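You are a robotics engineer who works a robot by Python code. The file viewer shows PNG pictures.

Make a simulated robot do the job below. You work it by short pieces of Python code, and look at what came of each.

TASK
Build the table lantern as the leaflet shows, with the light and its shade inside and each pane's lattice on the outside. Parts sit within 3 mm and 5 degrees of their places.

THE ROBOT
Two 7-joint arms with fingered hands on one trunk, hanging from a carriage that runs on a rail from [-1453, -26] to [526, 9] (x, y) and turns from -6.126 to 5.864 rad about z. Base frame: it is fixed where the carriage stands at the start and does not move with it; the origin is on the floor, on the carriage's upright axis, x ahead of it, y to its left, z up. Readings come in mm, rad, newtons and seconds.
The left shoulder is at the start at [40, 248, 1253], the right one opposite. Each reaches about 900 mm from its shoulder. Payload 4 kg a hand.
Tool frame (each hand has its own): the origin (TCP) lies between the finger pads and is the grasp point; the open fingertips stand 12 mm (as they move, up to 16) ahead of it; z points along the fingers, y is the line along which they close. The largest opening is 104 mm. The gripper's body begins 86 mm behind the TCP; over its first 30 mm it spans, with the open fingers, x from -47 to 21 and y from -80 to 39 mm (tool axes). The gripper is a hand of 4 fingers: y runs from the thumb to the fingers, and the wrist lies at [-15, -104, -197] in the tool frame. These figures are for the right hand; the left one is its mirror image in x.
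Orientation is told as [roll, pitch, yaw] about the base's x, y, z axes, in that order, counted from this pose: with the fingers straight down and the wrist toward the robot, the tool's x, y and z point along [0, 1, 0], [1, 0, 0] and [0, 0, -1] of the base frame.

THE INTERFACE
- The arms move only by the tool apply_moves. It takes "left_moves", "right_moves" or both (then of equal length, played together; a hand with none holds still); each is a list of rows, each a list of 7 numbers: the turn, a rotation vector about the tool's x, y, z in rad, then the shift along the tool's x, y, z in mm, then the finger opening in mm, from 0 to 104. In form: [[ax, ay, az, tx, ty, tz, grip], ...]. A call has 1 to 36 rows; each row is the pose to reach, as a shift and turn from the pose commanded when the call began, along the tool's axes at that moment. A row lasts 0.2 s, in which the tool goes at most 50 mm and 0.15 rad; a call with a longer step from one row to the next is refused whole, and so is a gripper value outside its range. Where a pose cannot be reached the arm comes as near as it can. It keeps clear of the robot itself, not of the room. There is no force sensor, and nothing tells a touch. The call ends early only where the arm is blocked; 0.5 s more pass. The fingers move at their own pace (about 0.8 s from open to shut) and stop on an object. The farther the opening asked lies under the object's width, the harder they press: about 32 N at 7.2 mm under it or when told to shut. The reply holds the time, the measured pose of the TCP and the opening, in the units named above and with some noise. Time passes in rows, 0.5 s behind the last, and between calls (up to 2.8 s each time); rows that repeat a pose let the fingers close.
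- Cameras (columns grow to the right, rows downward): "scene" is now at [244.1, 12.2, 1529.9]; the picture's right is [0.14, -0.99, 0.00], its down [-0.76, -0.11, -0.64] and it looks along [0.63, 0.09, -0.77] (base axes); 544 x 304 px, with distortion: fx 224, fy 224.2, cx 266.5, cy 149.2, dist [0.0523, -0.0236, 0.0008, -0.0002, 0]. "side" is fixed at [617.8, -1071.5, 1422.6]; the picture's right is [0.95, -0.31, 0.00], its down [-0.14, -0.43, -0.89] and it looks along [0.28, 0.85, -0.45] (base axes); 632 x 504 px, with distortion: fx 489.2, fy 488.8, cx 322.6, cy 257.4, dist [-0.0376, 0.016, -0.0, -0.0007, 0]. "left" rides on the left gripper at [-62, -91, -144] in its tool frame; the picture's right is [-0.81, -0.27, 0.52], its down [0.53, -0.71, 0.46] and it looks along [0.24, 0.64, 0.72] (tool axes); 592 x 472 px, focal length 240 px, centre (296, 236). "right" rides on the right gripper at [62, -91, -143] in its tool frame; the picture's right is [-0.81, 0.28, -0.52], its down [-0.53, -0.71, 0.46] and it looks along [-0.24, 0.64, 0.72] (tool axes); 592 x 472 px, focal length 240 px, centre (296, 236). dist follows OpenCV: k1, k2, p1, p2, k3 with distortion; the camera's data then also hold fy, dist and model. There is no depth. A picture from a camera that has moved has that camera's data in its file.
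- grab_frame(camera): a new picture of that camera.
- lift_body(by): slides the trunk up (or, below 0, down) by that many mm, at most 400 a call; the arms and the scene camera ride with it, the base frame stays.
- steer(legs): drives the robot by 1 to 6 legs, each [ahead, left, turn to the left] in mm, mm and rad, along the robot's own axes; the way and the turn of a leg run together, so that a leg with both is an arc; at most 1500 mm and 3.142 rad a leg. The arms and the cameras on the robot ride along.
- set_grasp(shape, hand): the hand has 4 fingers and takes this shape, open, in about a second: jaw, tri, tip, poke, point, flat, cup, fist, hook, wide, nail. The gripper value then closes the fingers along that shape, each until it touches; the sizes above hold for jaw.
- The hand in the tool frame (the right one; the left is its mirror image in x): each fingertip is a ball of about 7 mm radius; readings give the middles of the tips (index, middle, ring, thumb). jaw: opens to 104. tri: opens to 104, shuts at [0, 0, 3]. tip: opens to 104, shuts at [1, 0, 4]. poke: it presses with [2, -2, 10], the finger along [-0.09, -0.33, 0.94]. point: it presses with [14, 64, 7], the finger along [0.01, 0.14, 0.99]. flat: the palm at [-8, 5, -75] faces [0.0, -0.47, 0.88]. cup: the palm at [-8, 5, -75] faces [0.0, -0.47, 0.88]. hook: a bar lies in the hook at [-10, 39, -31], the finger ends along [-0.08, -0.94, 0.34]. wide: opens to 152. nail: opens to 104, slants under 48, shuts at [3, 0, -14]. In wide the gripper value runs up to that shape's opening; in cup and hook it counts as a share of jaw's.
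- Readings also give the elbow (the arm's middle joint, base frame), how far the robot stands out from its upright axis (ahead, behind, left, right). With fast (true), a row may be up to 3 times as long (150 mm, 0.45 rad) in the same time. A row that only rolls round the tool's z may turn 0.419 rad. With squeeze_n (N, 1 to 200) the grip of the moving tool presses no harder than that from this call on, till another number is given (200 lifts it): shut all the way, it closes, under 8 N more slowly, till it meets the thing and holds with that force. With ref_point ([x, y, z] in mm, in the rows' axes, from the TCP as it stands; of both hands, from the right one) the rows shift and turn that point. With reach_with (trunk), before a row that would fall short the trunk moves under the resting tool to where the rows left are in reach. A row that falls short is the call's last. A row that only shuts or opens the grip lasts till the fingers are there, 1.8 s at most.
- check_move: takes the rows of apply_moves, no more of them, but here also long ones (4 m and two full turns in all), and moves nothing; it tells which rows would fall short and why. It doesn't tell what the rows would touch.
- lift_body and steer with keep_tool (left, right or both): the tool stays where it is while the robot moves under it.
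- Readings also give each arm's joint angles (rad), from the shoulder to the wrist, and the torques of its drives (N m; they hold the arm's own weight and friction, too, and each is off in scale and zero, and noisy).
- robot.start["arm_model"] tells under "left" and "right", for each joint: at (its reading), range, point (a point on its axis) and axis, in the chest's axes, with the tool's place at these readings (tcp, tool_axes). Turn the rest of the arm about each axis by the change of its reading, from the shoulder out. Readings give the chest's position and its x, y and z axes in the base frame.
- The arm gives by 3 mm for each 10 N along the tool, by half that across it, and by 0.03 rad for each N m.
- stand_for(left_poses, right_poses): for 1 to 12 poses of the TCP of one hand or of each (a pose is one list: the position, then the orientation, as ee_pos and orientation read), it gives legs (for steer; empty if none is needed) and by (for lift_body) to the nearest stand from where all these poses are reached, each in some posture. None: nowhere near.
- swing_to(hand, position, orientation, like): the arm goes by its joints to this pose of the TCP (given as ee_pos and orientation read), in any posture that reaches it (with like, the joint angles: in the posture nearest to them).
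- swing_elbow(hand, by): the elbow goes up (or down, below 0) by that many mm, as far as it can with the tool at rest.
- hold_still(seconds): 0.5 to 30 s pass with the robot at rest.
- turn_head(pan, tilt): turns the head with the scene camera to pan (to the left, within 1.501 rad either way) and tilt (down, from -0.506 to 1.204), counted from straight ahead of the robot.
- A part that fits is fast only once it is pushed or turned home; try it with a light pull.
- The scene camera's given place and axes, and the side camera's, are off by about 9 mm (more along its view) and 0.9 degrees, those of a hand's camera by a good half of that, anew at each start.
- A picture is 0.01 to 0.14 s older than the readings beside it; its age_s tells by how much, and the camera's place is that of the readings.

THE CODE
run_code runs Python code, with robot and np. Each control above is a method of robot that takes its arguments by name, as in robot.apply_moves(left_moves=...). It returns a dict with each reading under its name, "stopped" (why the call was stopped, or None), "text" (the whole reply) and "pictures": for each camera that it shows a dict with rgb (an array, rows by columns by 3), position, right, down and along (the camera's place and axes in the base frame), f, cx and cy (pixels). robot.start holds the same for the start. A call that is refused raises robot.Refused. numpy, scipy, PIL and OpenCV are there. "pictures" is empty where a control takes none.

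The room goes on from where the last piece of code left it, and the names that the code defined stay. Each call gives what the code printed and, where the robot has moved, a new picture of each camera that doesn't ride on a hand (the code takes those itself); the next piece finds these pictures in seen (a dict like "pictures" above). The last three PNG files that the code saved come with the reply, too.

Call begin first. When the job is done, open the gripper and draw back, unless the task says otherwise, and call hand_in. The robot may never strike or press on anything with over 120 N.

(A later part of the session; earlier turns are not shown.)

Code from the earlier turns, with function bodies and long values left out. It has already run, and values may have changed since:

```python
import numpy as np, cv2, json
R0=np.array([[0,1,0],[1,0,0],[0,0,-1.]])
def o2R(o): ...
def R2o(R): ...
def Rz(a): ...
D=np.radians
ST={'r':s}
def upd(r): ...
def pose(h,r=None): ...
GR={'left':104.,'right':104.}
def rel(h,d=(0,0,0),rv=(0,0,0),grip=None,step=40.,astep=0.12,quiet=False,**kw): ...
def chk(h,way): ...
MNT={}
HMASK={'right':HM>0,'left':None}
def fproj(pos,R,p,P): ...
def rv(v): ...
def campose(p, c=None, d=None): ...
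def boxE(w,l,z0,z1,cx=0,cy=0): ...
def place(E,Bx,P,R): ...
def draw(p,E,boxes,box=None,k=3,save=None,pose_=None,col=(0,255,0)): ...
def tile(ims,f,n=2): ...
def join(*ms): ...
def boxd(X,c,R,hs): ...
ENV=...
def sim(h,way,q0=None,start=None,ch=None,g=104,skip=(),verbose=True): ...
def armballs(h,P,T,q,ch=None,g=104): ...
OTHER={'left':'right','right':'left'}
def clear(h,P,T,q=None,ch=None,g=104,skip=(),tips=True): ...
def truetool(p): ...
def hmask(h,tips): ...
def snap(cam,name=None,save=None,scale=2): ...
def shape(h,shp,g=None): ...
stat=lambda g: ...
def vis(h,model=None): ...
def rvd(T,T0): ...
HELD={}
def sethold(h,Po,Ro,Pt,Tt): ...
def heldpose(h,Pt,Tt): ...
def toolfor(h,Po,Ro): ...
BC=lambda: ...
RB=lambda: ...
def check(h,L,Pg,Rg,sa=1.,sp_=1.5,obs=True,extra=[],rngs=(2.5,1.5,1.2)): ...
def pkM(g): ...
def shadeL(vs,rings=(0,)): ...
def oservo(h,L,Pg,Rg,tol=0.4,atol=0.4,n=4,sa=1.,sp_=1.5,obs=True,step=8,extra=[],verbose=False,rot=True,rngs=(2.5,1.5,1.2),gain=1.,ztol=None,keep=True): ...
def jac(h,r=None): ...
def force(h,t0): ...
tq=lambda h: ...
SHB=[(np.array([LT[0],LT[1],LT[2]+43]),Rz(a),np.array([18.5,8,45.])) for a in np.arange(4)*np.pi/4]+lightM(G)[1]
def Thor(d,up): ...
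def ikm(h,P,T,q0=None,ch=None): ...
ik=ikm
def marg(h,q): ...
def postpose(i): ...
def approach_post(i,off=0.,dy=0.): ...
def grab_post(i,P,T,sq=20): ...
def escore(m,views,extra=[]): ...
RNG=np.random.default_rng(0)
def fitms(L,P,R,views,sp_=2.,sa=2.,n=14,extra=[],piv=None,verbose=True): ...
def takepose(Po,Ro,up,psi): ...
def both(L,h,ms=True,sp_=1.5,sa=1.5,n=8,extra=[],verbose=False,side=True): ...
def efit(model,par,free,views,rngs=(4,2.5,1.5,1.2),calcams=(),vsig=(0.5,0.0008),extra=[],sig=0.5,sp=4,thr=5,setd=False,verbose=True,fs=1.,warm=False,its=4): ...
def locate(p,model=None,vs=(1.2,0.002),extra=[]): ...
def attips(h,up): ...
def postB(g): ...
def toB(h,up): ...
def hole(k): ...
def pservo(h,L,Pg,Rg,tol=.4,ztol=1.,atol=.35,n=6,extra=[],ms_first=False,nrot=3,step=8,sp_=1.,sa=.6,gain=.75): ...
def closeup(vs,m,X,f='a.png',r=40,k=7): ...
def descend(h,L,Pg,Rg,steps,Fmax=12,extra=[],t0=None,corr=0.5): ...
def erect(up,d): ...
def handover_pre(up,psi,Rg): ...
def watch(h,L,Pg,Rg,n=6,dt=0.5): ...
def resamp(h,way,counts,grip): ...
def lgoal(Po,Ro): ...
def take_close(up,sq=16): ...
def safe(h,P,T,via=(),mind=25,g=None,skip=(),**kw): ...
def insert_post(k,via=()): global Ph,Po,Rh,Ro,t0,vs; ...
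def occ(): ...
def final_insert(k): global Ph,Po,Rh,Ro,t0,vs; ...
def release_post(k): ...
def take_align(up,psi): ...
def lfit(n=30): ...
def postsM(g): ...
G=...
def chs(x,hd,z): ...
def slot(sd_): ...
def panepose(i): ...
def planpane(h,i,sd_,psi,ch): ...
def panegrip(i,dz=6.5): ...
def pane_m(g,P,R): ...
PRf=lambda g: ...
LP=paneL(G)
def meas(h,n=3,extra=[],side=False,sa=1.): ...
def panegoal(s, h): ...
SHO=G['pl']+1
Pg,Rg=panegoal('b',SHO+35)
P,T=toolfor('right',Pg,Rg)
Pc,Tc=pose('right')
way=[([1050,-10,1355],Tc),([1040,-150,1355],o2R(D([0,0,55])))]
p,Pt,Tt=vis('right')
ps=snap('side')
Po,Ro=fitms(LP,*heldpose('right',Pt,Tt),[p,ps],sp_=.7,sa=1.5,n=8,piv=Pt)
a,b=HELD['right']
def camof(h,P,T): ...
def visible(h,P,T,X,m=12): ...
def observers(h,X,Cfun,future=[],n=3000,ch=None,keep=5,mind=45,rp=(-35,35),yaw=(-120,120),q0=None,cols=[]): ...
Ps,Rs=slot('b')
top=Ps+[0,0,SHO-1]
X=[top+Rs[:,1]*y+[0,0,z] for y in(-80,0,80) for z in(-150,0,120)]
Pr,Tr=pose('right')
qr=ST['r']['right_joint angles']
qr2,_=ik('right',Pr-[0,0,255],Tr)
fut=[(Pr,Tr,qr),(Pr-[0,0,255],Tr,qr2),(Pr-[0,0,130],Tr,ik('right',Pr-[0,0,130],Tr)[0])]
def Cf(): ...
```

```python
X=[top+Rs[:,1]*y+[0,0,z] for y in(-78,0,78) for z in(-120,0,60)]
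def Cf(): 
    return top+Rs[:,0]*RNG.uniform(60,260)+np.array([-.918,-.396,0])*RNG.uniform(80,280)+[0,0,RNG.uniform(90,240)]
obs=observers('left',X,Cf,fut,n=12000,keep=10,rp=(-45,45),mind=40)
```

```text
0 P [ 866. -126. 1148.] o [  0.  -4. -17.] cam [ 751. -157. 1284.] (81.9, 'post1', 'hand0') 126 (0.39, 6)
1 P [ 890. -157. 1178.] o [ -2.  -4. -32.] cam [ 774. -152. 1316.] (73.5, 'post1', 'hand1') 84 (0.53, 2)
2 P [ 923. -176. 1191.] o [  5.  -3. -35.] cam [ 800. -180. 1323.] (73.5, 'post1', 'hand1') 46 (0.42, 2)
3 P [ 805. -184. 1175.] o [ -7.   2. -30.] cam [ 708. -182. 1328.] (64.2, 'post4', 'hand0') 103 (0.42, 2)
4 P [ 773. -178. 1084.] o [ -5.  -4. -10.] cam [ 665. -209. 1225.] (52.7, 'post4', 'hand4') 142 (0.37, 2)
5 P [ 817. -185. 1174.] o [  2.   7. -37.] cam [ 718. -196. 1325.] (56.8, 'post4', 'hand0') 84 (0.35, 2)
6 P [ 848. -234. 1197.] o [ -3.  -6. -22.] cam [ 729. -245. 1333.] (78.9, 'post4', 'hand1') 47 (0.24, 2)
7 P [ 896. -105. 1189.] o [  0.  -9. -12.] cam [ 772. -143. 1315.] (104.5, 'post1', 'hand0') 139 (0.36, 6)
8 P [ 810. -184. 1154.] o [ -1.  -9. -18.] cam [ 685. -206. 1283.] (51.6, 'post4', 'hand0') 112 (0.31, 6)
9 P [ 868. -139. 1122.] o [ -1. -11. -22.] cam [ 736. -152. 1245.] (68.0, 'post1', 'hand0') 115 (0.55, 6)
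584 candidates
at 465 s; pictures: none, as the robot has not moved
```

```python
safe('left',*obs[9][:2],mind=40)
def posts_only(g): return postsM(g)
vs,Po,Ro=meas('right',n=5,side=True)
Pg,Rg=panegoal('b',SHO+35);print(Pg-Po,np.degrees(rvd(Rg,Ro)))
draw(vs[1],*join(place(*LP,Po,Ro),stat(G)),box=(200,0,592,400),k=3,save='a.png');
```

```text
left at [ 870.6 -142.3 1121.1] err [-2.68  3.22  1.15] [ 0.03 -0.09 -0.08] open 47.3 t 467.4
  WARN locate right [0.22225994473905786] [497] [ 0.27 -0.18  0.18]
inhand top [-0.84 -2.99 -3.54] bottom [ -5.73  -9.86 203.29] rot [ 1.84 -1.44  5.24] open 3.7 t 467.4
[ -1.92   1.31 -14.61] [ 1.31  0.19 -1.75]
at 467 s; pictures: scene, side, a.png
```

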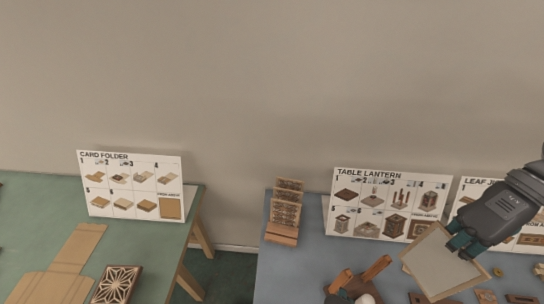

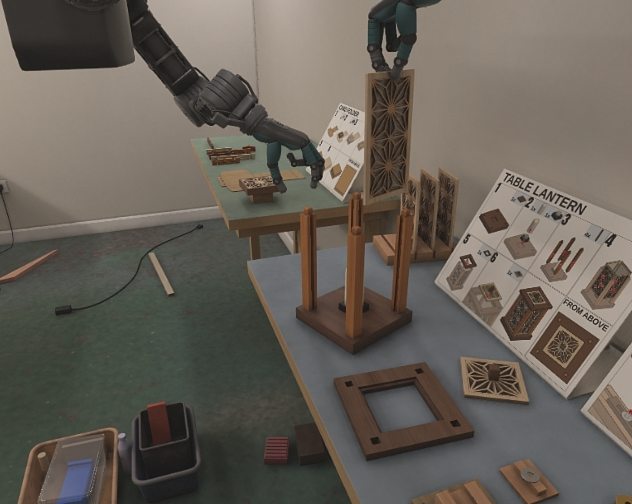

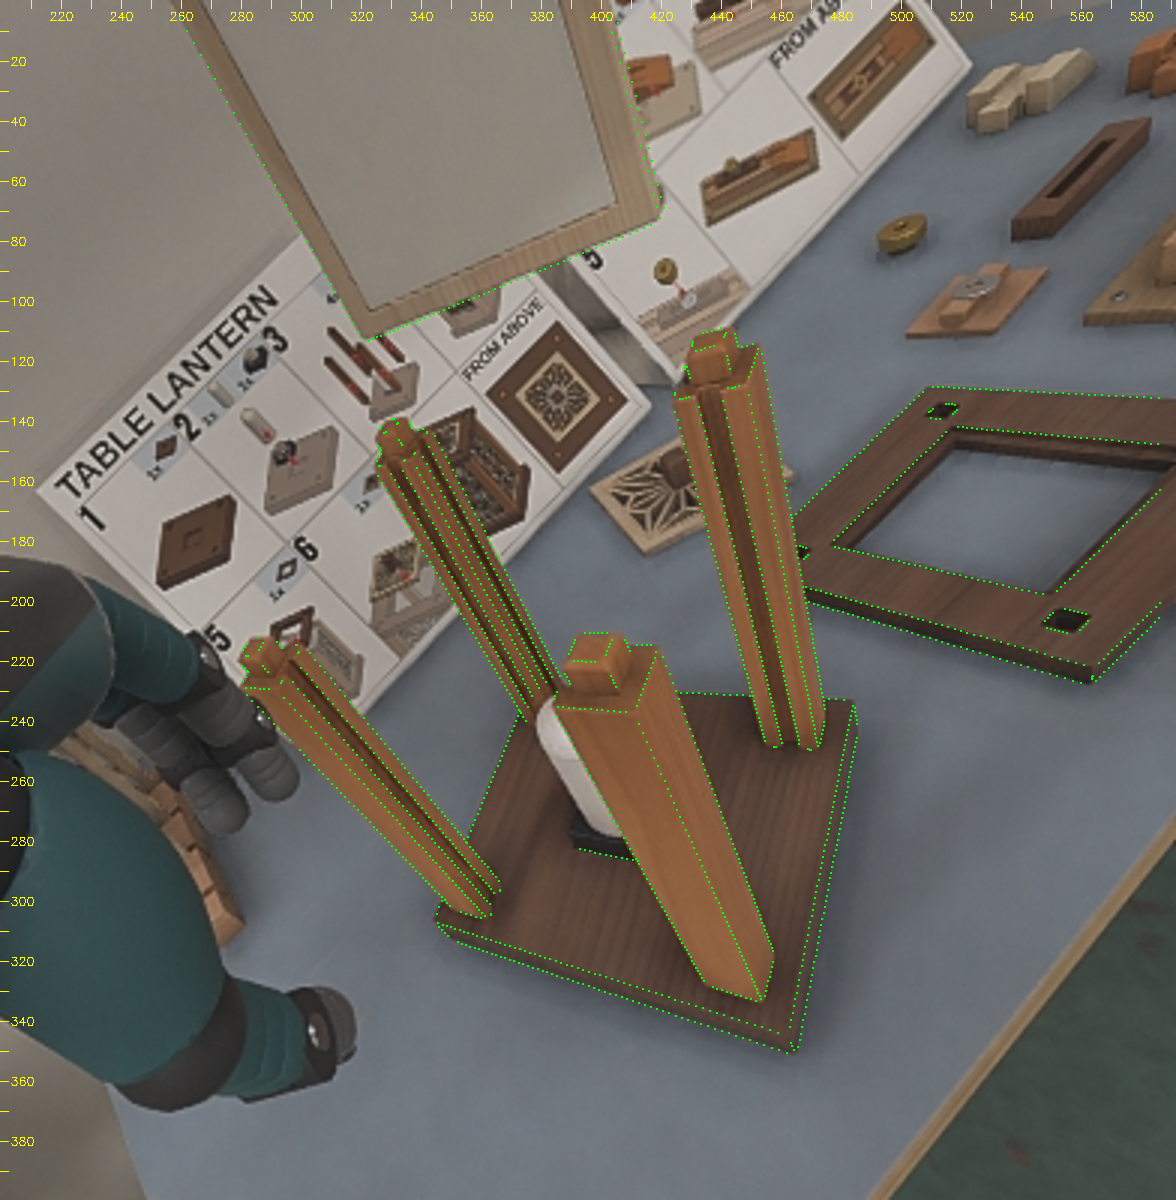

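```python
G['qs']=11.;G['qr']=12.
def paneL(g):
    w=g['qw']/2-g['qs'];z0=-g['qr'];z1=-g['qh']+g['qr'];x=g['qt']/2+.05
    c=np.array([(x,-w,z0),(x,w,z0),(x,w,z1),(x,-w,z1)]);E=np.stack([c,np.roll(c,-1,0)],1)
    return np.concatenate([boxE(g['qt'],g['qw'],-g['qh'],0),E]),[((0,0,-g['qh']/2),(g['qt']/2,g['qw']/2,g['qh']/2))]
g=dict(G);g.update(x=0.,y=0.,z=0.,a=0.,b=0.,c=0.)
sc=snap('scene')
g,inf=efit(lambda g:pane_m(g,*PRf(g)),g,dict(x=1,y=1,z=1,a=1,b=1,c=1,qw=2,qh=5,qt=1,qs=3,qr=3),vs,rngs=(3,2,1.2,1.2),extra=occ(),sp=2)
P1,R1=PRf(g)
tile([draw(v,*pane_m(g,P1,R1),k=None) for v in vs],'a.png',2)
```

```text
x=-0.07(0.42) y=0.44(0.42) z=-0.52(0.47) a=-0.13(0.10) b=0.01(0.09) c=-0.12(0.14) qw=112.76(0.28) qh=206.45(0.47) qt=5.21(0.23) qs=10.04(0.19) qr=10.40(0.22)
n [161 210 241] med [0.08 0.13 0.12]
at 467 s; pictures: a.png
```

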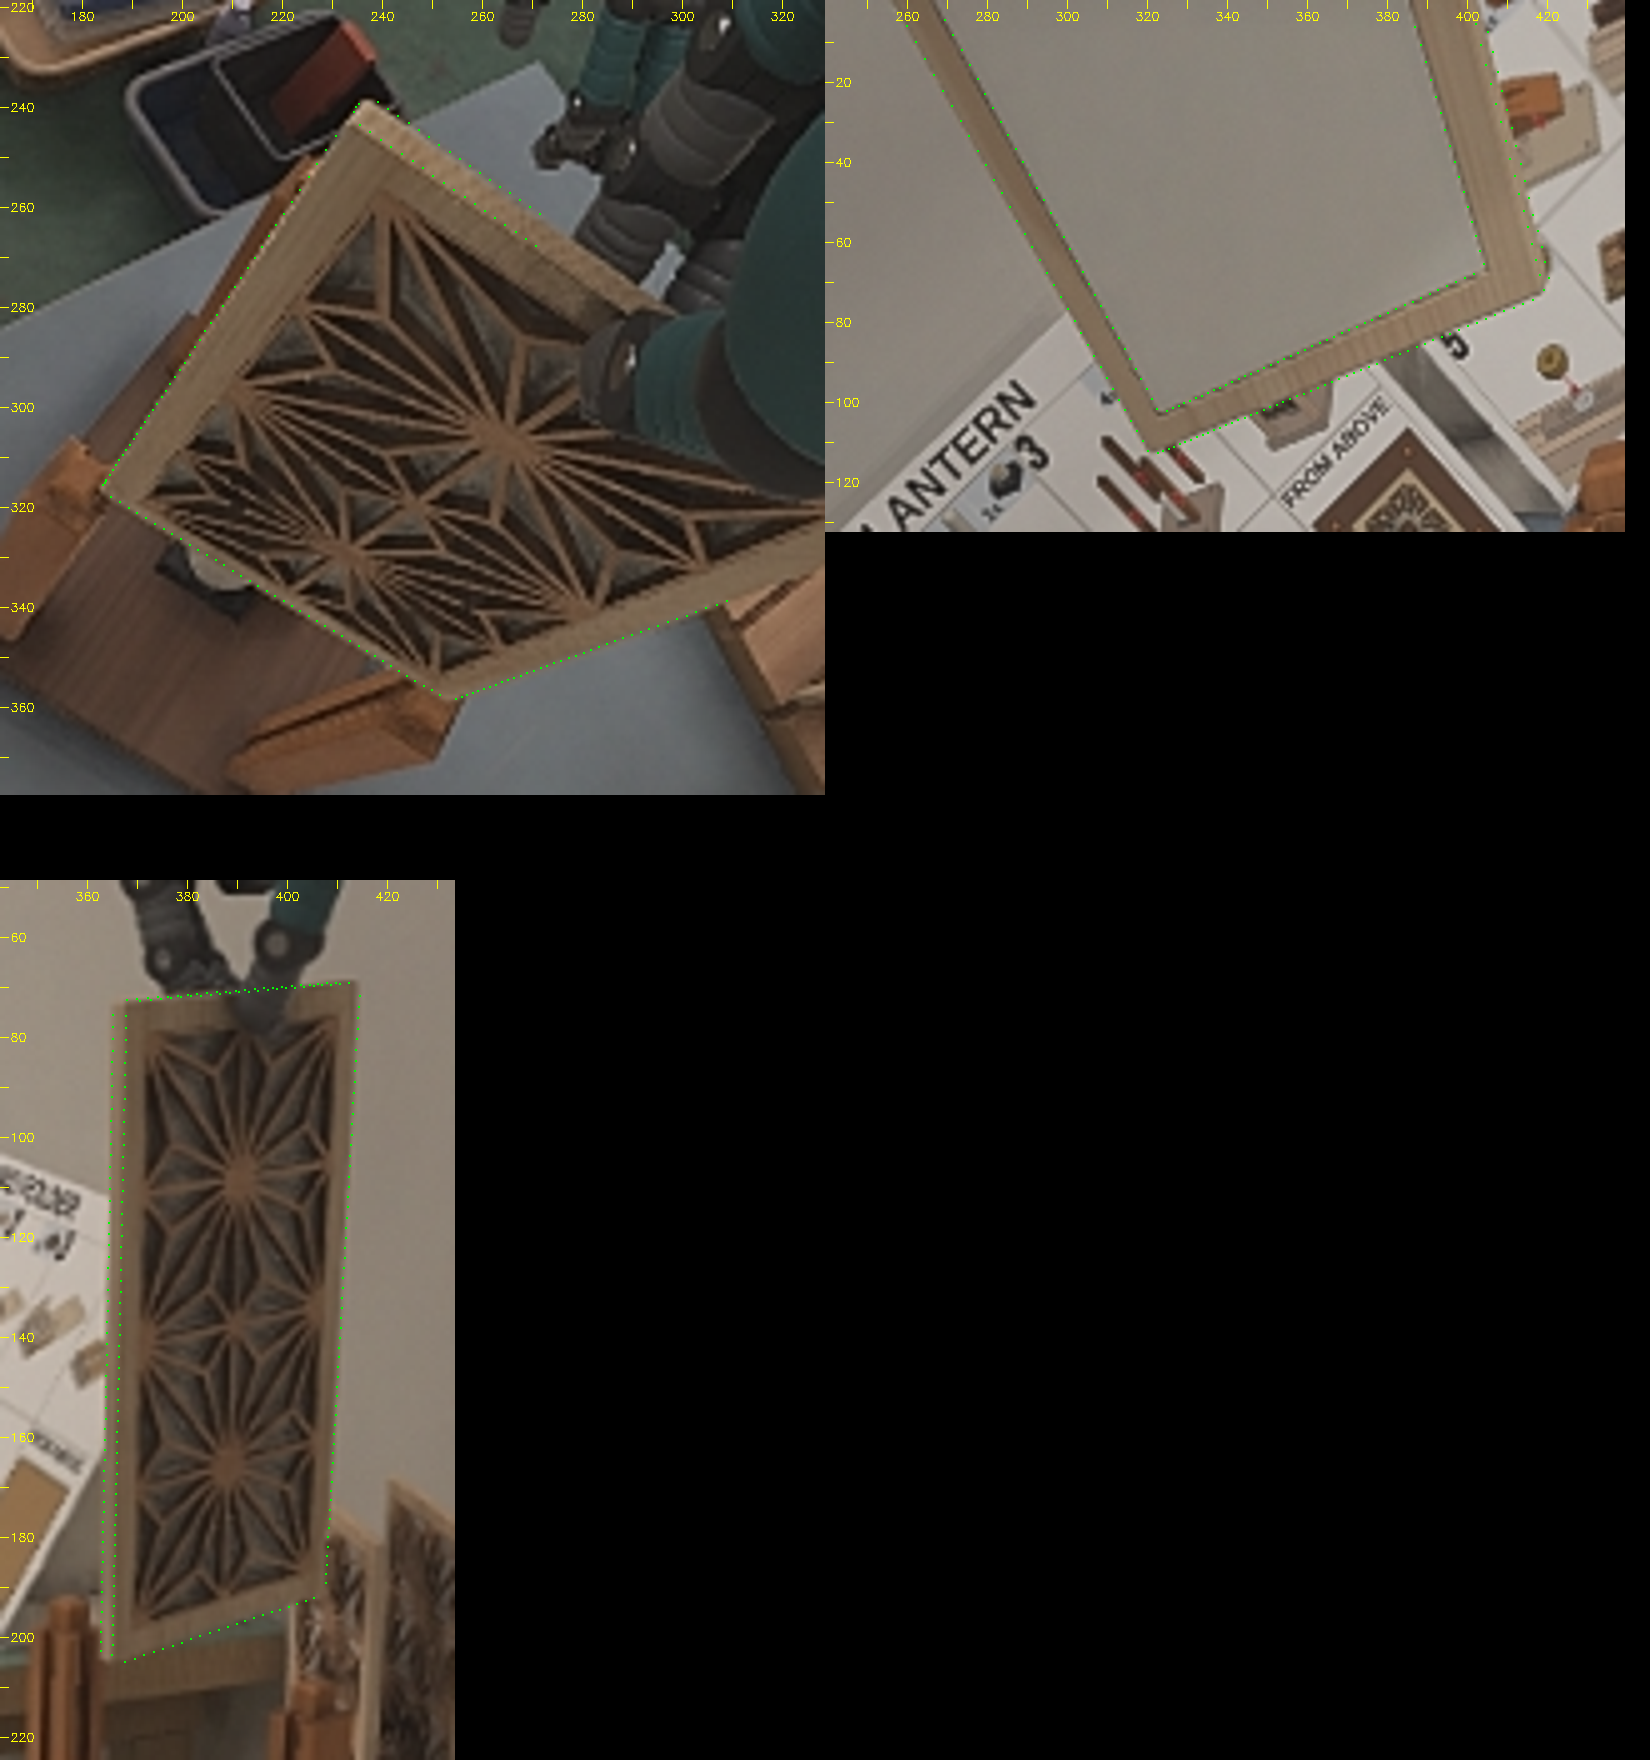

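```python
for k in['qw','qh','qt','qs','qr']: G[k]=float(g[k])
G['qt']=5.3;LP=paneL(G)
p,Pt,Tt=vis('right');sethold('right',P1,R1,Pt,Tt)
SP={'a':(3,4),'b':(2,3),'c':(1,4),'d':(1,2)}
def postpose(k,g=None):
    g=g or G;Ph,Rh=hole(k);return Ph+[g['%dx'%k],g['%dy'%k],g['pz']],rv(D([g['%da'%k],g['%db'%k],g['%dc'%k]]))@Rh
def ptop(k,g=None): P_,R_=postpose(k,g);return P_+R_[:,2]*G['pl']
def mouth(s,g=None):
    a,b=[ptop(k,g) for k in SP[s]];Rs=slot(s)[1];d=b-a
    if d@Rs[:,1]<0: d=-d
    return (a+b)/2,Rz(np.arctan2(d[1],d[0])-np.pi/2),np.linalg.norm(d)
for s in 'abcd': m=mouth(s);print(s,m[0],np.degrees(rvd(m[1],slot(s)[1])),m[2])
PANEOCC={}
def vis(h,model=None):
    ex=[]
    for hh,L in PANEOCC.items(): ex+=[(c,R,hs+1.5) for c,R,hs in place(*L,*heldpose(hh,*pose(hh)))[1]]
    p=snap(h);inf=locate(p,model or stat,extra=ex);p['inf']=inf;return p,*truetool(p)
PANEOCC['right']=LP
def foot(Po,Ro): return Po-Ro[:,2]*G['qh']
def perr(s,Po,Ro):
    M,Rm,_=mouth(s);f=Rm.T@(foot(Po,Ro)-M);a=np.degrees(Rm.T@rvd(Ro,Rm));return f,a
def panemeas(h,s,n=3,ms=True,sa=.5):
    vs,Po,Ro,(Pt,Tt),_=both(LP,h,ms=ms,sp_=.6,sa=sa,n=n,extra=occ())
    f,a=perr(s,Po,Ro);aa,b=HELD[h]
    print('foot(cross,along,h)',f,'rot(roll,lean,yaw)',a,'| top in hand',aa,np.degrees(rvd(b,R0.T)))
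    return vs,Po,Ro,Pt,Tt,f,a
def paneservo(h,s,H,tol=.35,atol=.3,n=5,gain=.8,ztol=1.,nrot=3,step=8):
    for i in range(n+1):
        vs,Po,Ro,Pt,Tt,f,a=panemeas(h,s);M,Rm,_=mouth(s);e=M+[0,0,H]-foot(Po,Ro);ar=rvd(Rm,Ro)
        aok=np.abs(a).max()<atol or i>=nrot
        if (np.abs(f[:2]).max()<tol and abs(e[2])<ztol and aok) or i==n: break
        if aok: ar=ar*0
        if np.linalg.norm(e)<3: e=e*gain
        F_=foot(Po,Ro);rel(h,e+(rv(ar)@(Pt-F_)-(Pt-F_)),ar,step=step,astep=.02,quiet=True)
    return vs,Po,Ro
vs,Po,Ro=paneservo('right','b',17)
```

```text
WARN locate right [0.2216881906226687] [496] [ 0.31 -0.34  0.18]
a [ 886.45 -300.22 1095.15] [ 0.    0.   -0.02] 128.13288686167428
b [ 970.59 -333.68 1095.15] [0.   0.   0.01] 128.05443954414991
c [ 919.96 -215.98 1095.15] [0.   0.   0.01] 128.21683652237738
d [1004.1  -249.45 1095.15] [ 0.    0.   -0.09] 128.12177712849228
foot(cross,along,h) [-6.47  0.29 50.19] rot(roll,lean,yaw) [0.3  1.35 1.72] | top in hand [-0.92 -2.75 -2.98] [ 1.92 -1.46  5.27]
foot(cross,along,h) [ 7.75 -0.67 16.81] rot(roll,lean,yaw) [-0.37 -1.39 -0.88] | top in hand [-0.71 -2.61 -2.35] [ 0.47 -1.91  6.24]
foot(cross,along,h) [ 2.26 -0.3  16.81] rot(roll,lean,yaw) [ 0.12 -0.44 -0.37] | top in hand [-0.65 -3.02 -2.19] [ 0.03 -1.83  6.49]
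foot(cross,along,h) [-2.08 -0.73 17.44] rot(roll,lean,yaw) [-0.25  0.29  0.31] | top in hand [-0.44 -2.49 -2.42] [ 0.01 -2.02  6.23]
foot(cross,along,h) [-5.24  3.03 17.81] rot(roll,lean,yaw) [0.72 1.52 0.95] | top in hand [-0.79 -2.87 -2.86] [ 1.33 -1.08  5.4 ]
foot(cross,along,h) [-0.03  0.47 16.34] rot(roll,lean,yaw) [0.8  1.87 1.3 ] | top in hand [-0.75 -2.87 -2.94] [ 1.66 -1.    5.1 ]
at 472 s; pictures: scene, side
```

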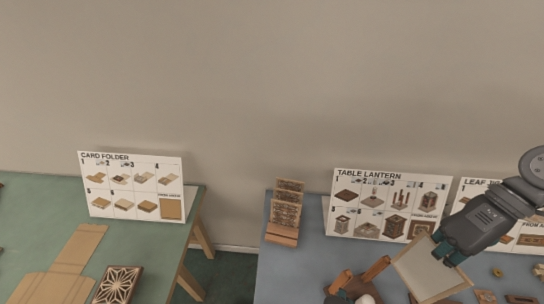

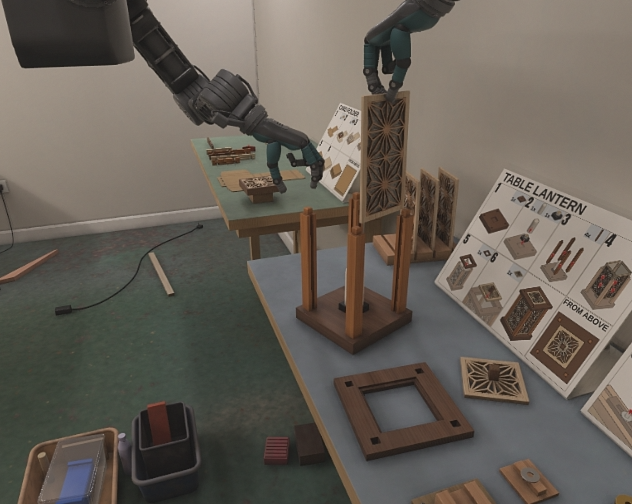

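```python
for k in range(10):
    upd(robot.hold_still(seconds=.5));print(ST['r']['time_s'],ST['r']['right_opening'],np.array(ST['r']['right_fingertips'])[[0,1,3],1:].ravel(),end=' ')
    vs,Po,Ro,Pt,Tt,f,a=panemeas('right','b',n=2)
```

```text
472.0 3.4 [ 7.3  4.2  5.3  3.4 -9.7  2.7] foot(cross,along,h) [-0.58  0.52 16.05] rot(roll,lean,yaw) [0.85 1.97 1.25] | top in hand [-0.79 -2.88 -2.91] [ 1.76 -0.94  5.1 ]
472.5 3.4 [ 7.3  4.2  5.3  3.4 -9.7  2.7] foot(cross,along,h) [-0.65  0.52 16.11] rot(roll,lean,yaw) [0.85 1.99 1.24] | top in hand [-0.81 -2.87 -2.86] [ 1.79 -0.93  5.11]
473.0 3.4 [ 7.3  4.2  5.3  3.4 -9.7  2.7] foot(cross,along,h) [-0.69  0.51 16.13] rot(roll,lean,yaw) [0.85 1.99 1.23] | top in hand [-0.8  -2.89 -2.9 ] [ 1.78 -0.94  5.12]
473.6 3.4 [ 7.3  4.2  5.3  3.4 -9.7  2.7] foot(cross,along,h) [-0.67  0.52 16.13] rot(roll,lean,yaw) [0.86 1.99 1.24] | top in hand [-0.81 -2.87 -2.88] [ 1.79 -0.93  5.11]
474.1 3.4 [ 7.3  4.2  5.3  3.4 -9.7  2.7] foot(cross,along,h) [-0.67  0.53 16.12] rot(roll,lean,yaw) [0.86 1.99 1.25] | top in hand [-0.8  -2.91 -2.97] [ 1.78 -0.93  5.1 ]
474.6 3.4 [ 7.3  4.2  5.3  3.4 -9.7  2.7] foot(cross,along,h) [-0.64  0.53 16.14] rot(roll,lean,yaw) [0.86 2.   1.24] | top in hand [-0.8  -2.88 -2.87] [ 1.79 -0.93  5.11]
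475.1 3.4 [ 7.3  4.2  5.3  3.4 -9.7  2.7] foot(cross,along,h) [-0.66  0.5  16.14] rot(roll,lean,yaw) [0.85 1.98 1.24] | top in hand [-0.8  -2.92 -2.98] [ 1.78 -0.94  5.11]
475.6 3.4 [ 7.3  4.2  5.3  3.4 -9.7  2.7] foot(cross,along,h) [-0.67  0.52 16.11] rot(roll,lean,yaw) [0.85 1.99 1.25] | top in hand [-0.81 -2.86 -2.88] [ 1.79 -0.93  5.11]
476.1 3.4 [ 7.3  4.2  5.3  3.4 -9.7  2.7] foot(cross,along,h) [-0.67  0.51 16.12] rot(roll,lean,yaw) [0.85 1.99 1.25] | top in hand [-0.79 -2.87 -2.93] [ 1.79 -0.94  5.1 ]
476.6 3.4 [ 7.3  4.2  5.3  3.4 -9.7  2.7] foot(cross,along,h) [-0.65  0.53 16.15] rot(roll,lean,yaw) [0.86 1.99 1.24] | top in hand [-0.8  -2.92 -2.94] [ 1.78 -0.93  5.11]
at 477 s; pictures: scene, side
```

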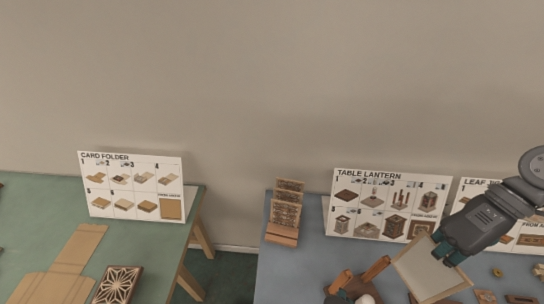

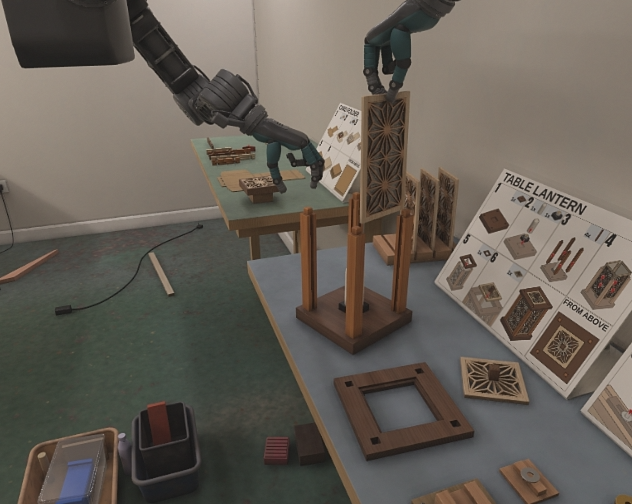

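```python
def pstep(h,s,dz,st,gain=.8,rot=(0,0,0),step=4,maxc=3):
    vs,Po,Ro,Pt,Tt,f,a=st;M,Rm,_=mouth(s)
    e=Rm@np.array([np.clip(-f[0]*gain,-maxc,maxc),np.clip(-f[1]*gain,-maxc,maxc),-dz]);ar=-Rm@D(a*np.array(rot));F_=foot(Po,Ro)
    rel(h,e+(rv(ar)@(Pt-F_)-(Pt-F_)),ar,step=step,astep=.01,quiet=True)
    return panemeas(h,s,n=2)
st=(vs,Po,Ro,Pt,Tt,f,a)
st=pstep('right','b',1,st,rot=(.5,0,1))
st=pstep('right','b',1,st,rot=(0,0,.7))
```

```text
foot(cross,along,h) [-1.46  0.64 16.12] rot(roll,lean,yaw) [0.56 2.29 0.4 ] | top in hand [-0.81 -2.99 -3.08] [ 1.93 -0.81  5.01]
foot(cross,along,h) [-0.75 -0.31 15.51] rot(roll,lean,yaw) [ 0.38  2.32 -0.07] | top in hand [-0.7  -3.   -3.02] [ 1.91 -0.94  5.1 ]
at 478 s; pictures: scene, side
```

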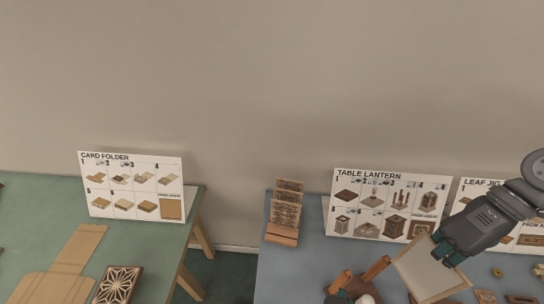

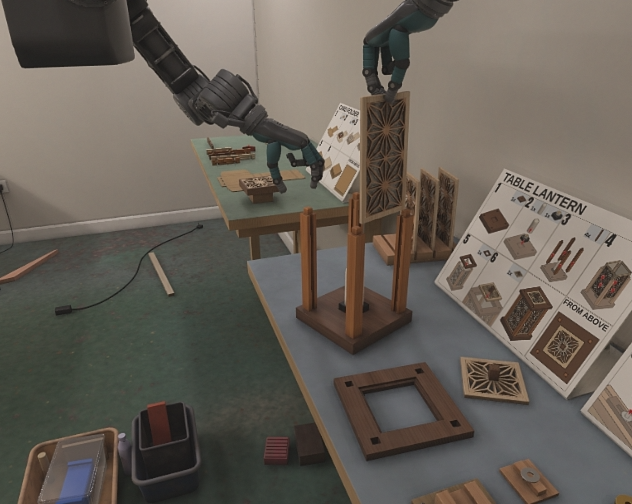

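```python
for dz in[6,4,2.5]:
    st=pstep('right','b',dz,st,gain=.6,step=3)
    if abs(st[5][1])>1.5: break
vs,Po,Ro=st[:3]
m=join(place(*LP,Po,Ro),stat(G))
ims=[]
for v in vs:
    for k in SP['b']:
        u=fproj(*campose(v),v,ptop(k));ims.append(draw(v,*m,k=9,box=(u[0]-30,u[1]-30,u[0]+30,u[1]+30)))
tile(ims,'a.png',3)
```

```text
foot(cross,along,h) [ 0.29 -0.19  9.34] rot(roll,lean,yaw) [ 0.42  2.15 -0.29] | top in hand [-0.68 -2.92 -2.82] [ 1.76 -0.94  5.11]
foot(cross,along,h) [ 0.14 -0.85  5.94] rot(roll,lean,yaw) [ 0.44  2.2  -0.31] | top in hand [-0.65 -2.82 -2.79] [ 1.85 -0.93  5.13]
foot(cross,along,h) [0.18 0.32 2.95] rot(roll,lean,yaw) [ 0.36  2.17 -0.2 ] | top in hand [-0.61 -2.7  -2.92] [ 1.87 -0.98  5.06]
at 480 s; pictures: scene, side, a.png
```

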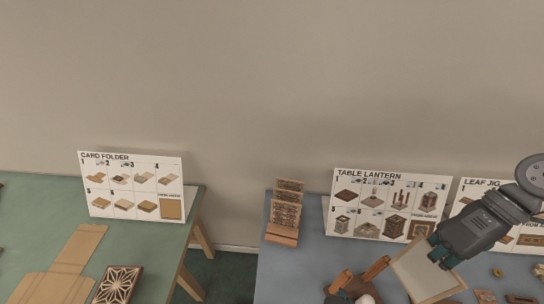

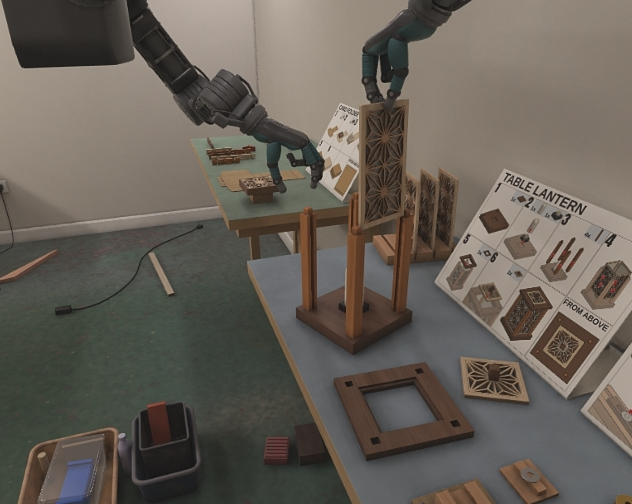

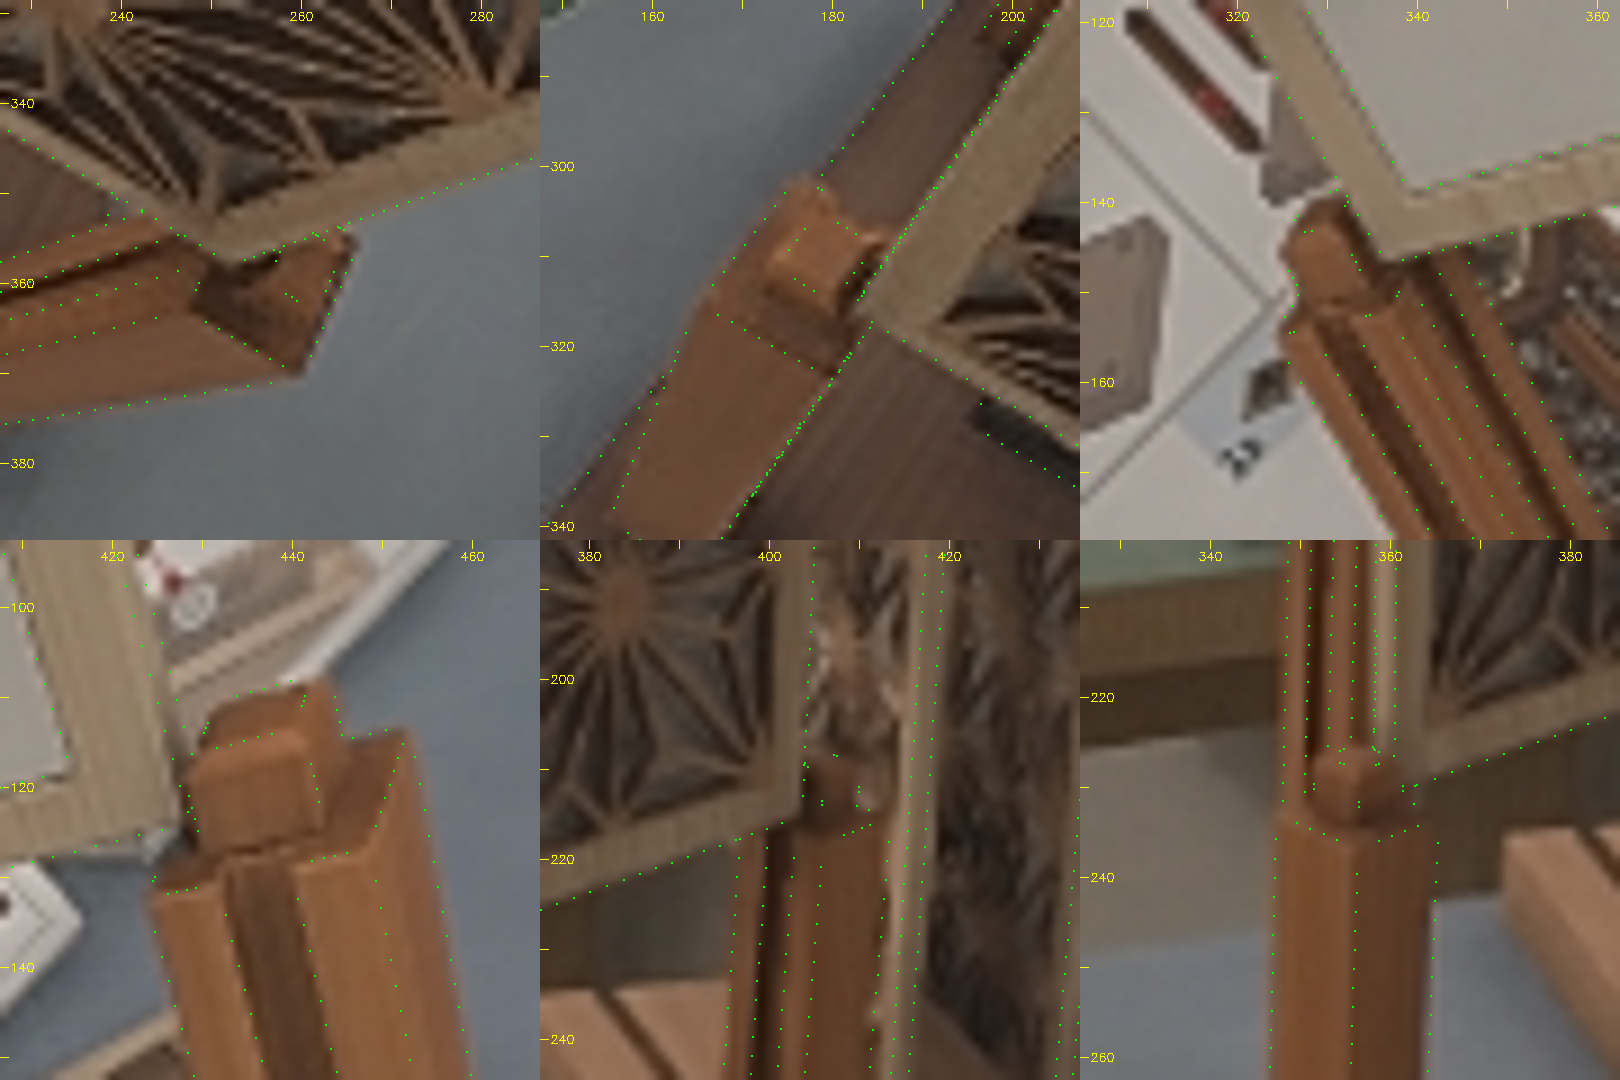

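```python
t0=tq('right')
for dz in[3,3,3]:
    st=pstep('right','b',dz,st,gain=.5,step=2);print('  F',force('right',t0).round(1),'toolz',st[3][2])
    if HELD['right'][0][2]<-4.2: break
```

```text
foot(cross,along,h) [ 1.58 -0.32  0.64] rot(roll,lean,yaw) [ 0.19  2.01 -0.17] | top in hand [-0.64 -2.77 -3.09] [ 1.72 -1.16  5.  ]
  F [0.1 0.2 0.6] toolz 1299.0235286646232
foot(cross,along,h) [ 1.37 -1.35  0.49] rot(roll,lean,yaw) [-0.05  1.91 -0.24] | top in hand [-0.29 -2.97 -3.97] [ 1.63 -1.33  5.12]
  F [-0.   0.5  5.2] toolz 1298.006078662338
foot(cross,along,h) [ 1.77 -0.9   0.5 ] rot(roll,lean,yaw) [-0.02  1.52 -0.4 ] | top in hand [-0.52 -3.04 -5.06] [ 1.17 -1.17  5.25]
  F [0.  0.2 9.5] toolz 1296.9564385762383
at 482 s; pictures: scene, side
```

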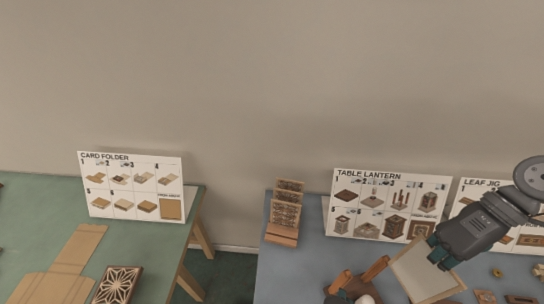

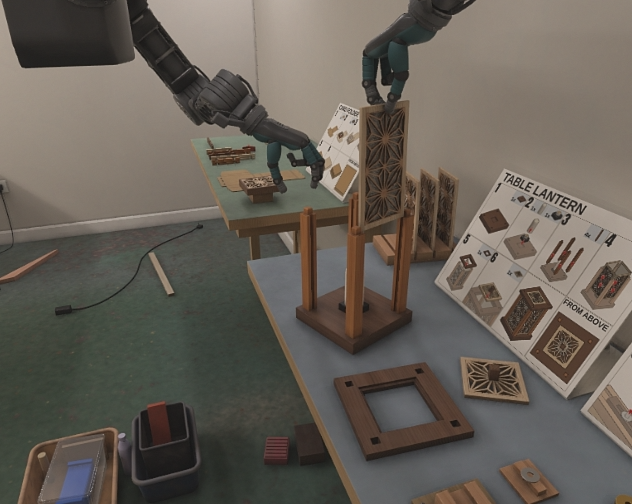

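```python
rel('right',[0,0,5.5],step=2,quiet=True);st=panemeas('right','b');print(force('right',t0))
def refposts(vs,ks,extra,verbose=True):
    fr={}
    for k in ks: fr.update({'%dx'%k:.3,'%dy'%k:.3,'%da'%k:.5,'%db'%k:.5,'%dc'%k:1.})
    g,inf=efit(postsM,dict(G),fr,vs,rngs=(4,2.5,1.5,1.2),extra=extra+SHB,sp=3,verbose=False)
    if verbose: print('post tops moved',{k:(ptop(k,g)-ptop(k))[:2].round(2) for k in ks},inf['med'])
    return g
g=refposts(st[0],[2,3],place(*LP,*st[1:3])[1])
```

```text
foot(cross,along,h) [ 1.89 -0.61  0.39] rot(roll,lean,yaw) [ 0.03  1.54 -0.51] | top in hand [-0.42 -2.79 -4.87] [ 1.21 -1.28  5.37]
[ 0.46  0.35 -0.  ]
post tops moved {2: array([ 0.35, -0.34]), 3: array([-1.14, -0.08])} [0.18963630980572935, 0.14256421670194797, 0.17439398538800832]
at 483 s; pictures: scene, side
```

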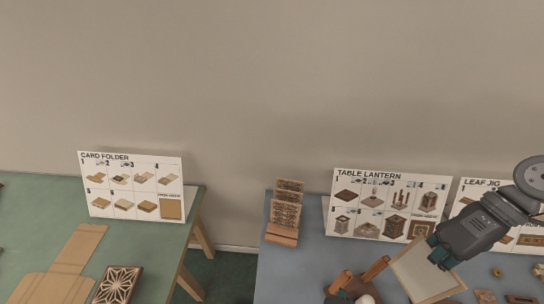

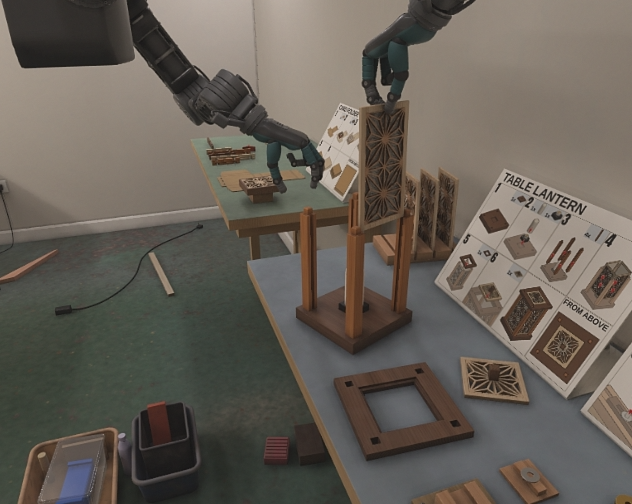

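```python
rel('right',[0,0,2.],step=2,quiet=True);st=panemeas('right','b')
g=refposts(st[0],[2,3],place(*LP,*st[1:3])[1])
```

```text
foot(cross,along,h) [2.04 0.88 0.63] rot(roll,lean,yaw) [ 0.38  1.52 -1.3 ] | top in hand [-0.52 -2.83 -4.25] [ 1.14 -1.    6.13]
post tops moved {2: array([ 0.1, -0.3]), 3: array([-1.03, -0.15])} [0.2127588589076076, 0.14854844828826708, 0.18790420595786456]
at 483 s; pictures: scene, side
```

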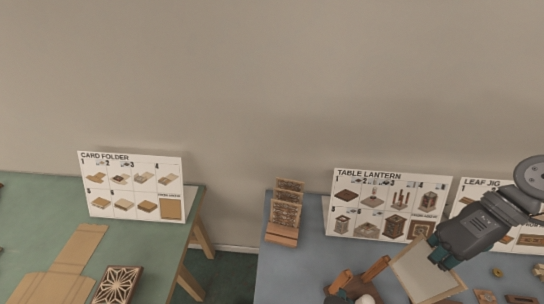

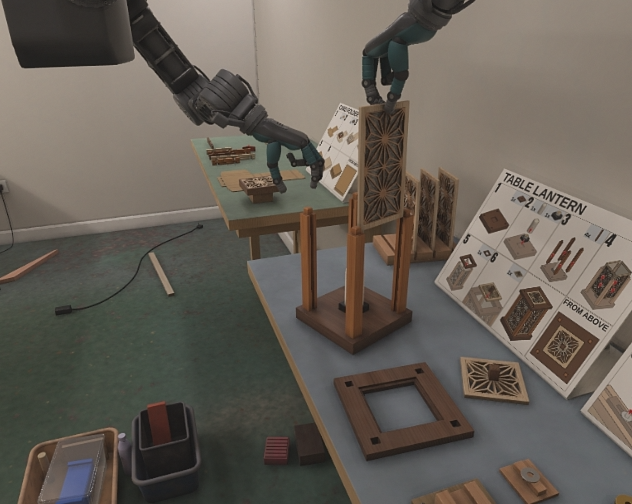

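```python
rel('right',[0,0,2.5],step=2.5,quiet=True);st=panemeas('right','b')
g=refposts(st[0],[2,3],place(*LP,*st[1:3])[1])
print({k:round(g[k],2) for k in g if k[0] in '23'})
```

```text
foot(cross,along,h) [1.84 1.68 3.68] rot(roll,lean,yaw) [ 0.53  1.38 -1.09] | top in hand [-0.56 -2.74 -4.46] [ 1.07 -0.76  5.94]
post tops moved {2: array([ 0.15, -0.42]), 3: array([-0.24, -0.07])} [0.25375792413012827, 0.14111861084982458, 0.1893877606005479]
{'2x': np.float64(0.16), '2y': np.float64(0.0), '2a': np.float64(0.13), '2b': np.float64(0.11), '2c': np.float64(-0.01), '3x': np.float64(-0.14), '3y': np.float64(0.1), '3a': np.float64(0.07), '3b': np.float64(0.08), '3c': np.float64(-0.11)}
at 484 s; pictures: scene, side
```

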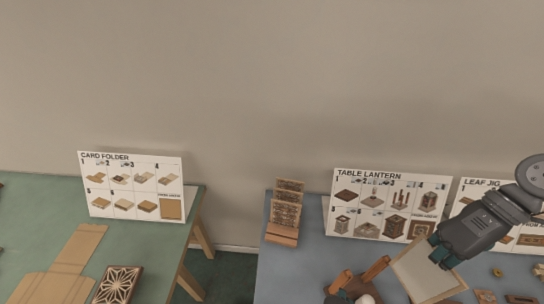

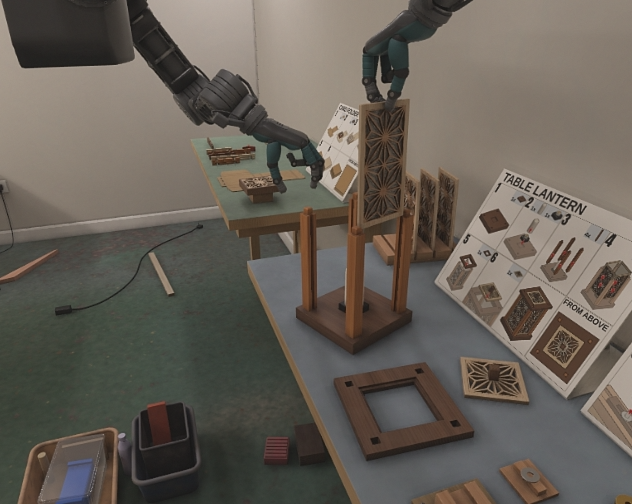

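```python
def penter(h,s,st,n=12,H0=.5,ctol=.75,atol=.95):
    t0=tq(h)
    for i in range(n):
        f,a=st[5],st[6];hh=f[2]-H0;low=hh-56*abs(D(a[0]));high=hh+56*abs(D(a[0]));cc=abs(f[0])+56*abs(D(a[2]));F=force(h,t0)[2]
        if high<-1.2: print('IN');return st,True
        if F>3.5: print(' lift, F',F.round(1));st=pstep(h,s,-(1.5+F*.45),st,gain=0,step=2);continue
        if cc<ctol and abs(f[1])<atol and low<2.2: dz=max(low,0)+1.7;gain=.4;rot=(0,0,0)
        elif high<-.3 and cc<1.3: dz=1.5;gain=.4;rot=(0,0,0)
        else: dz=(low-1.2)*.8;gain=.75;rot=(.5*(abs(a[0])>.6),0,.8*(abs(a[2])>.25))
        print(' dz %.1f F %.1f'%(dz,F),end=' ');st=pstep(h,s,dz,st,gain=gain,rot=rot,step=4)
    return st,False
st,ok=penter('right','b',st,n=10)
```

```text
dz 1.2 F -0.0 foot(cross,along,h) [0.78 1.77 4.4 ] rot(roll,lean,yaw) [ 0.88  1.39 -0.53] | top in hand [-0.41 -2.67 -4.35] [ 1.09 -0.46  6.03]
 dz 1.5 F 0.6 foot(cross,along,h) [-0.62  1.77  3.31] rot(roll,lean,yaw) [0.64 1.56 0.19] | top in hand [-0.94 -2.78 -4.46] [ 1.11 -0.34  5.94]
 dz 0.8 F 1.1 foot(cross,along,h) [-0.75  0.44  2.36] rot(roll,lean,yaw) [0.47 1.47 0.27] | top in hand [-0.56 -2.17 -4.56] [ 1.33 -0.29  5.9 ]
 dz 0.2 F 0.3 foot(cross,along,h) [0.44 0.26 1.95] rot(roll,lean,yaw) [0.52 1.3  0.02] | top in hand [-0.43 -2.84 -4.51] [ 1.29 -0.17  6.12]
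 dz 2.7 F -0.1 foot(cross,along,h) [ 1.32 -0.19  0.95] rot(roll,lean,yaw) [0.46 1.2  0.03] | top in hand [-0.39 -2.91 -4.77] [ 1.19 -0.23  6.07]
 dz -1.0 F 2.5 foot(cross,along,h) [ 1.55 -1.5   0.55] rot(roll,lean,yaw) [-0.03  1.12 -0.46] | top in hand [-0.29 -2.94 -4.56] [ 1.13 -0.69  6.61]
 dz -0.9 F 0.7 foot(cross,along,h) [0.29 1.27 0.09] rot(roll,lean,yaw) [ 0.29  0.79 -1.28] | top in hand [-0.4  -2.62 -4.12] [ 0.82 -0.42  7.38]
 dz -1.5 F 0.8 foot(cross,along,h) [-2.89  1.72  1.47] rot(roll,lean,yaw) [ 0.76  1.53 -0.66] | top in hand [-0.4  -2.65 -4.13] [1.59 0.05 7.68]
 dz -0.8 F -0.0 foot(cross,along,h) [-2.5   0.45  3.59] rot(roll,lean,yaw) [ 0.6   1.93 -0.09] | top in hand [-0.53 -3.13 -4.38] [1.71 0.47 7.72]
 dz 1.0 F 0.3 foot(cross,along,h) [0.02 0.31 2.68] rot(roll,lean,yaw) [0.52 1.78 0.36] | top in hand [-0.19 -3.14 -4.55] [1.6  0.34 7.82]
at 489 s; pictures: scene, side
```

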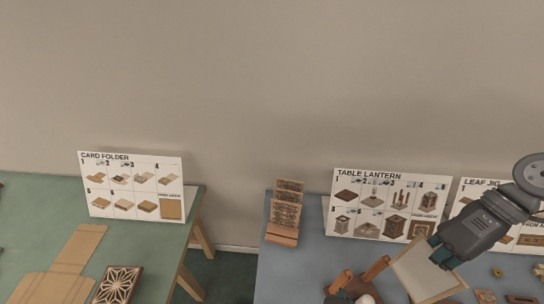

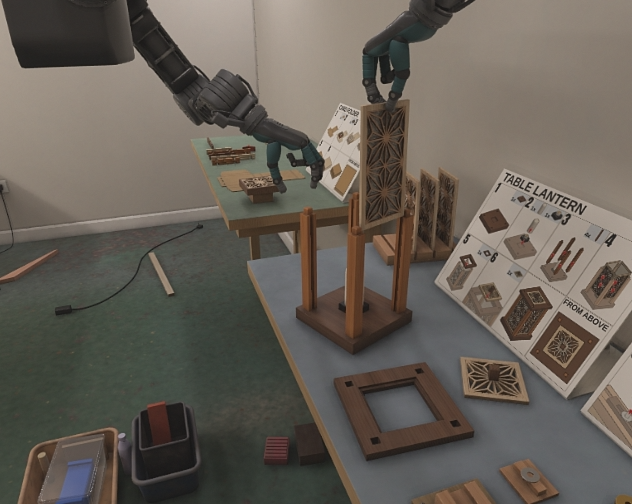

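```python
def pmove(h,s,d,st,ar=(0,0,0),step=4):
    vs,Po,Ro,Pt,Tt,f,a=st;M,Rm,_=mouth(s);e=Rm@np.array(d,float);ar=Rm@D(np.array(ar,float));F_=foot(Po,Ro)
    rel(h,e+(rv(ar)@(Pt-F_)-(Pt-F_)),ar,step=step,astep=.01,quiet=True)
    return panemeas(h,s,n=2)
t0=tq('right')
st=pmove('right','b',[-.4,-.1,-1.4],st);print(force('right',t0))
if abs(st[5][0])+abs(st[6][2])<1.0 and abs(st[5][1])<1:
    st=pmove('right','b',[-.3-st[5][0]*.5,-st[5][1]*.3,-2],st);print(force('right',t0))
```

```text
foot(cross,along,h) [0.04 0.69 0.85] rot(roll,lean,yaw) [0.57 1.81 0.44] | top in hand [ 0.02 -2.72 -4.37] [1.68 0.39 7.71]
[ 0.19 -0.15  0.24]
foot(cross,along,h) [-0.1   0.3  -1.33] rot(roll,lean,yaw) [0.63 1.62 0.31] | top in hand [-0.3  -2.84 -4.51] [1.48 0.46 7.82]
[ 0.01 -0.04  0.49]
at 490 s; pictures: scene, side
```

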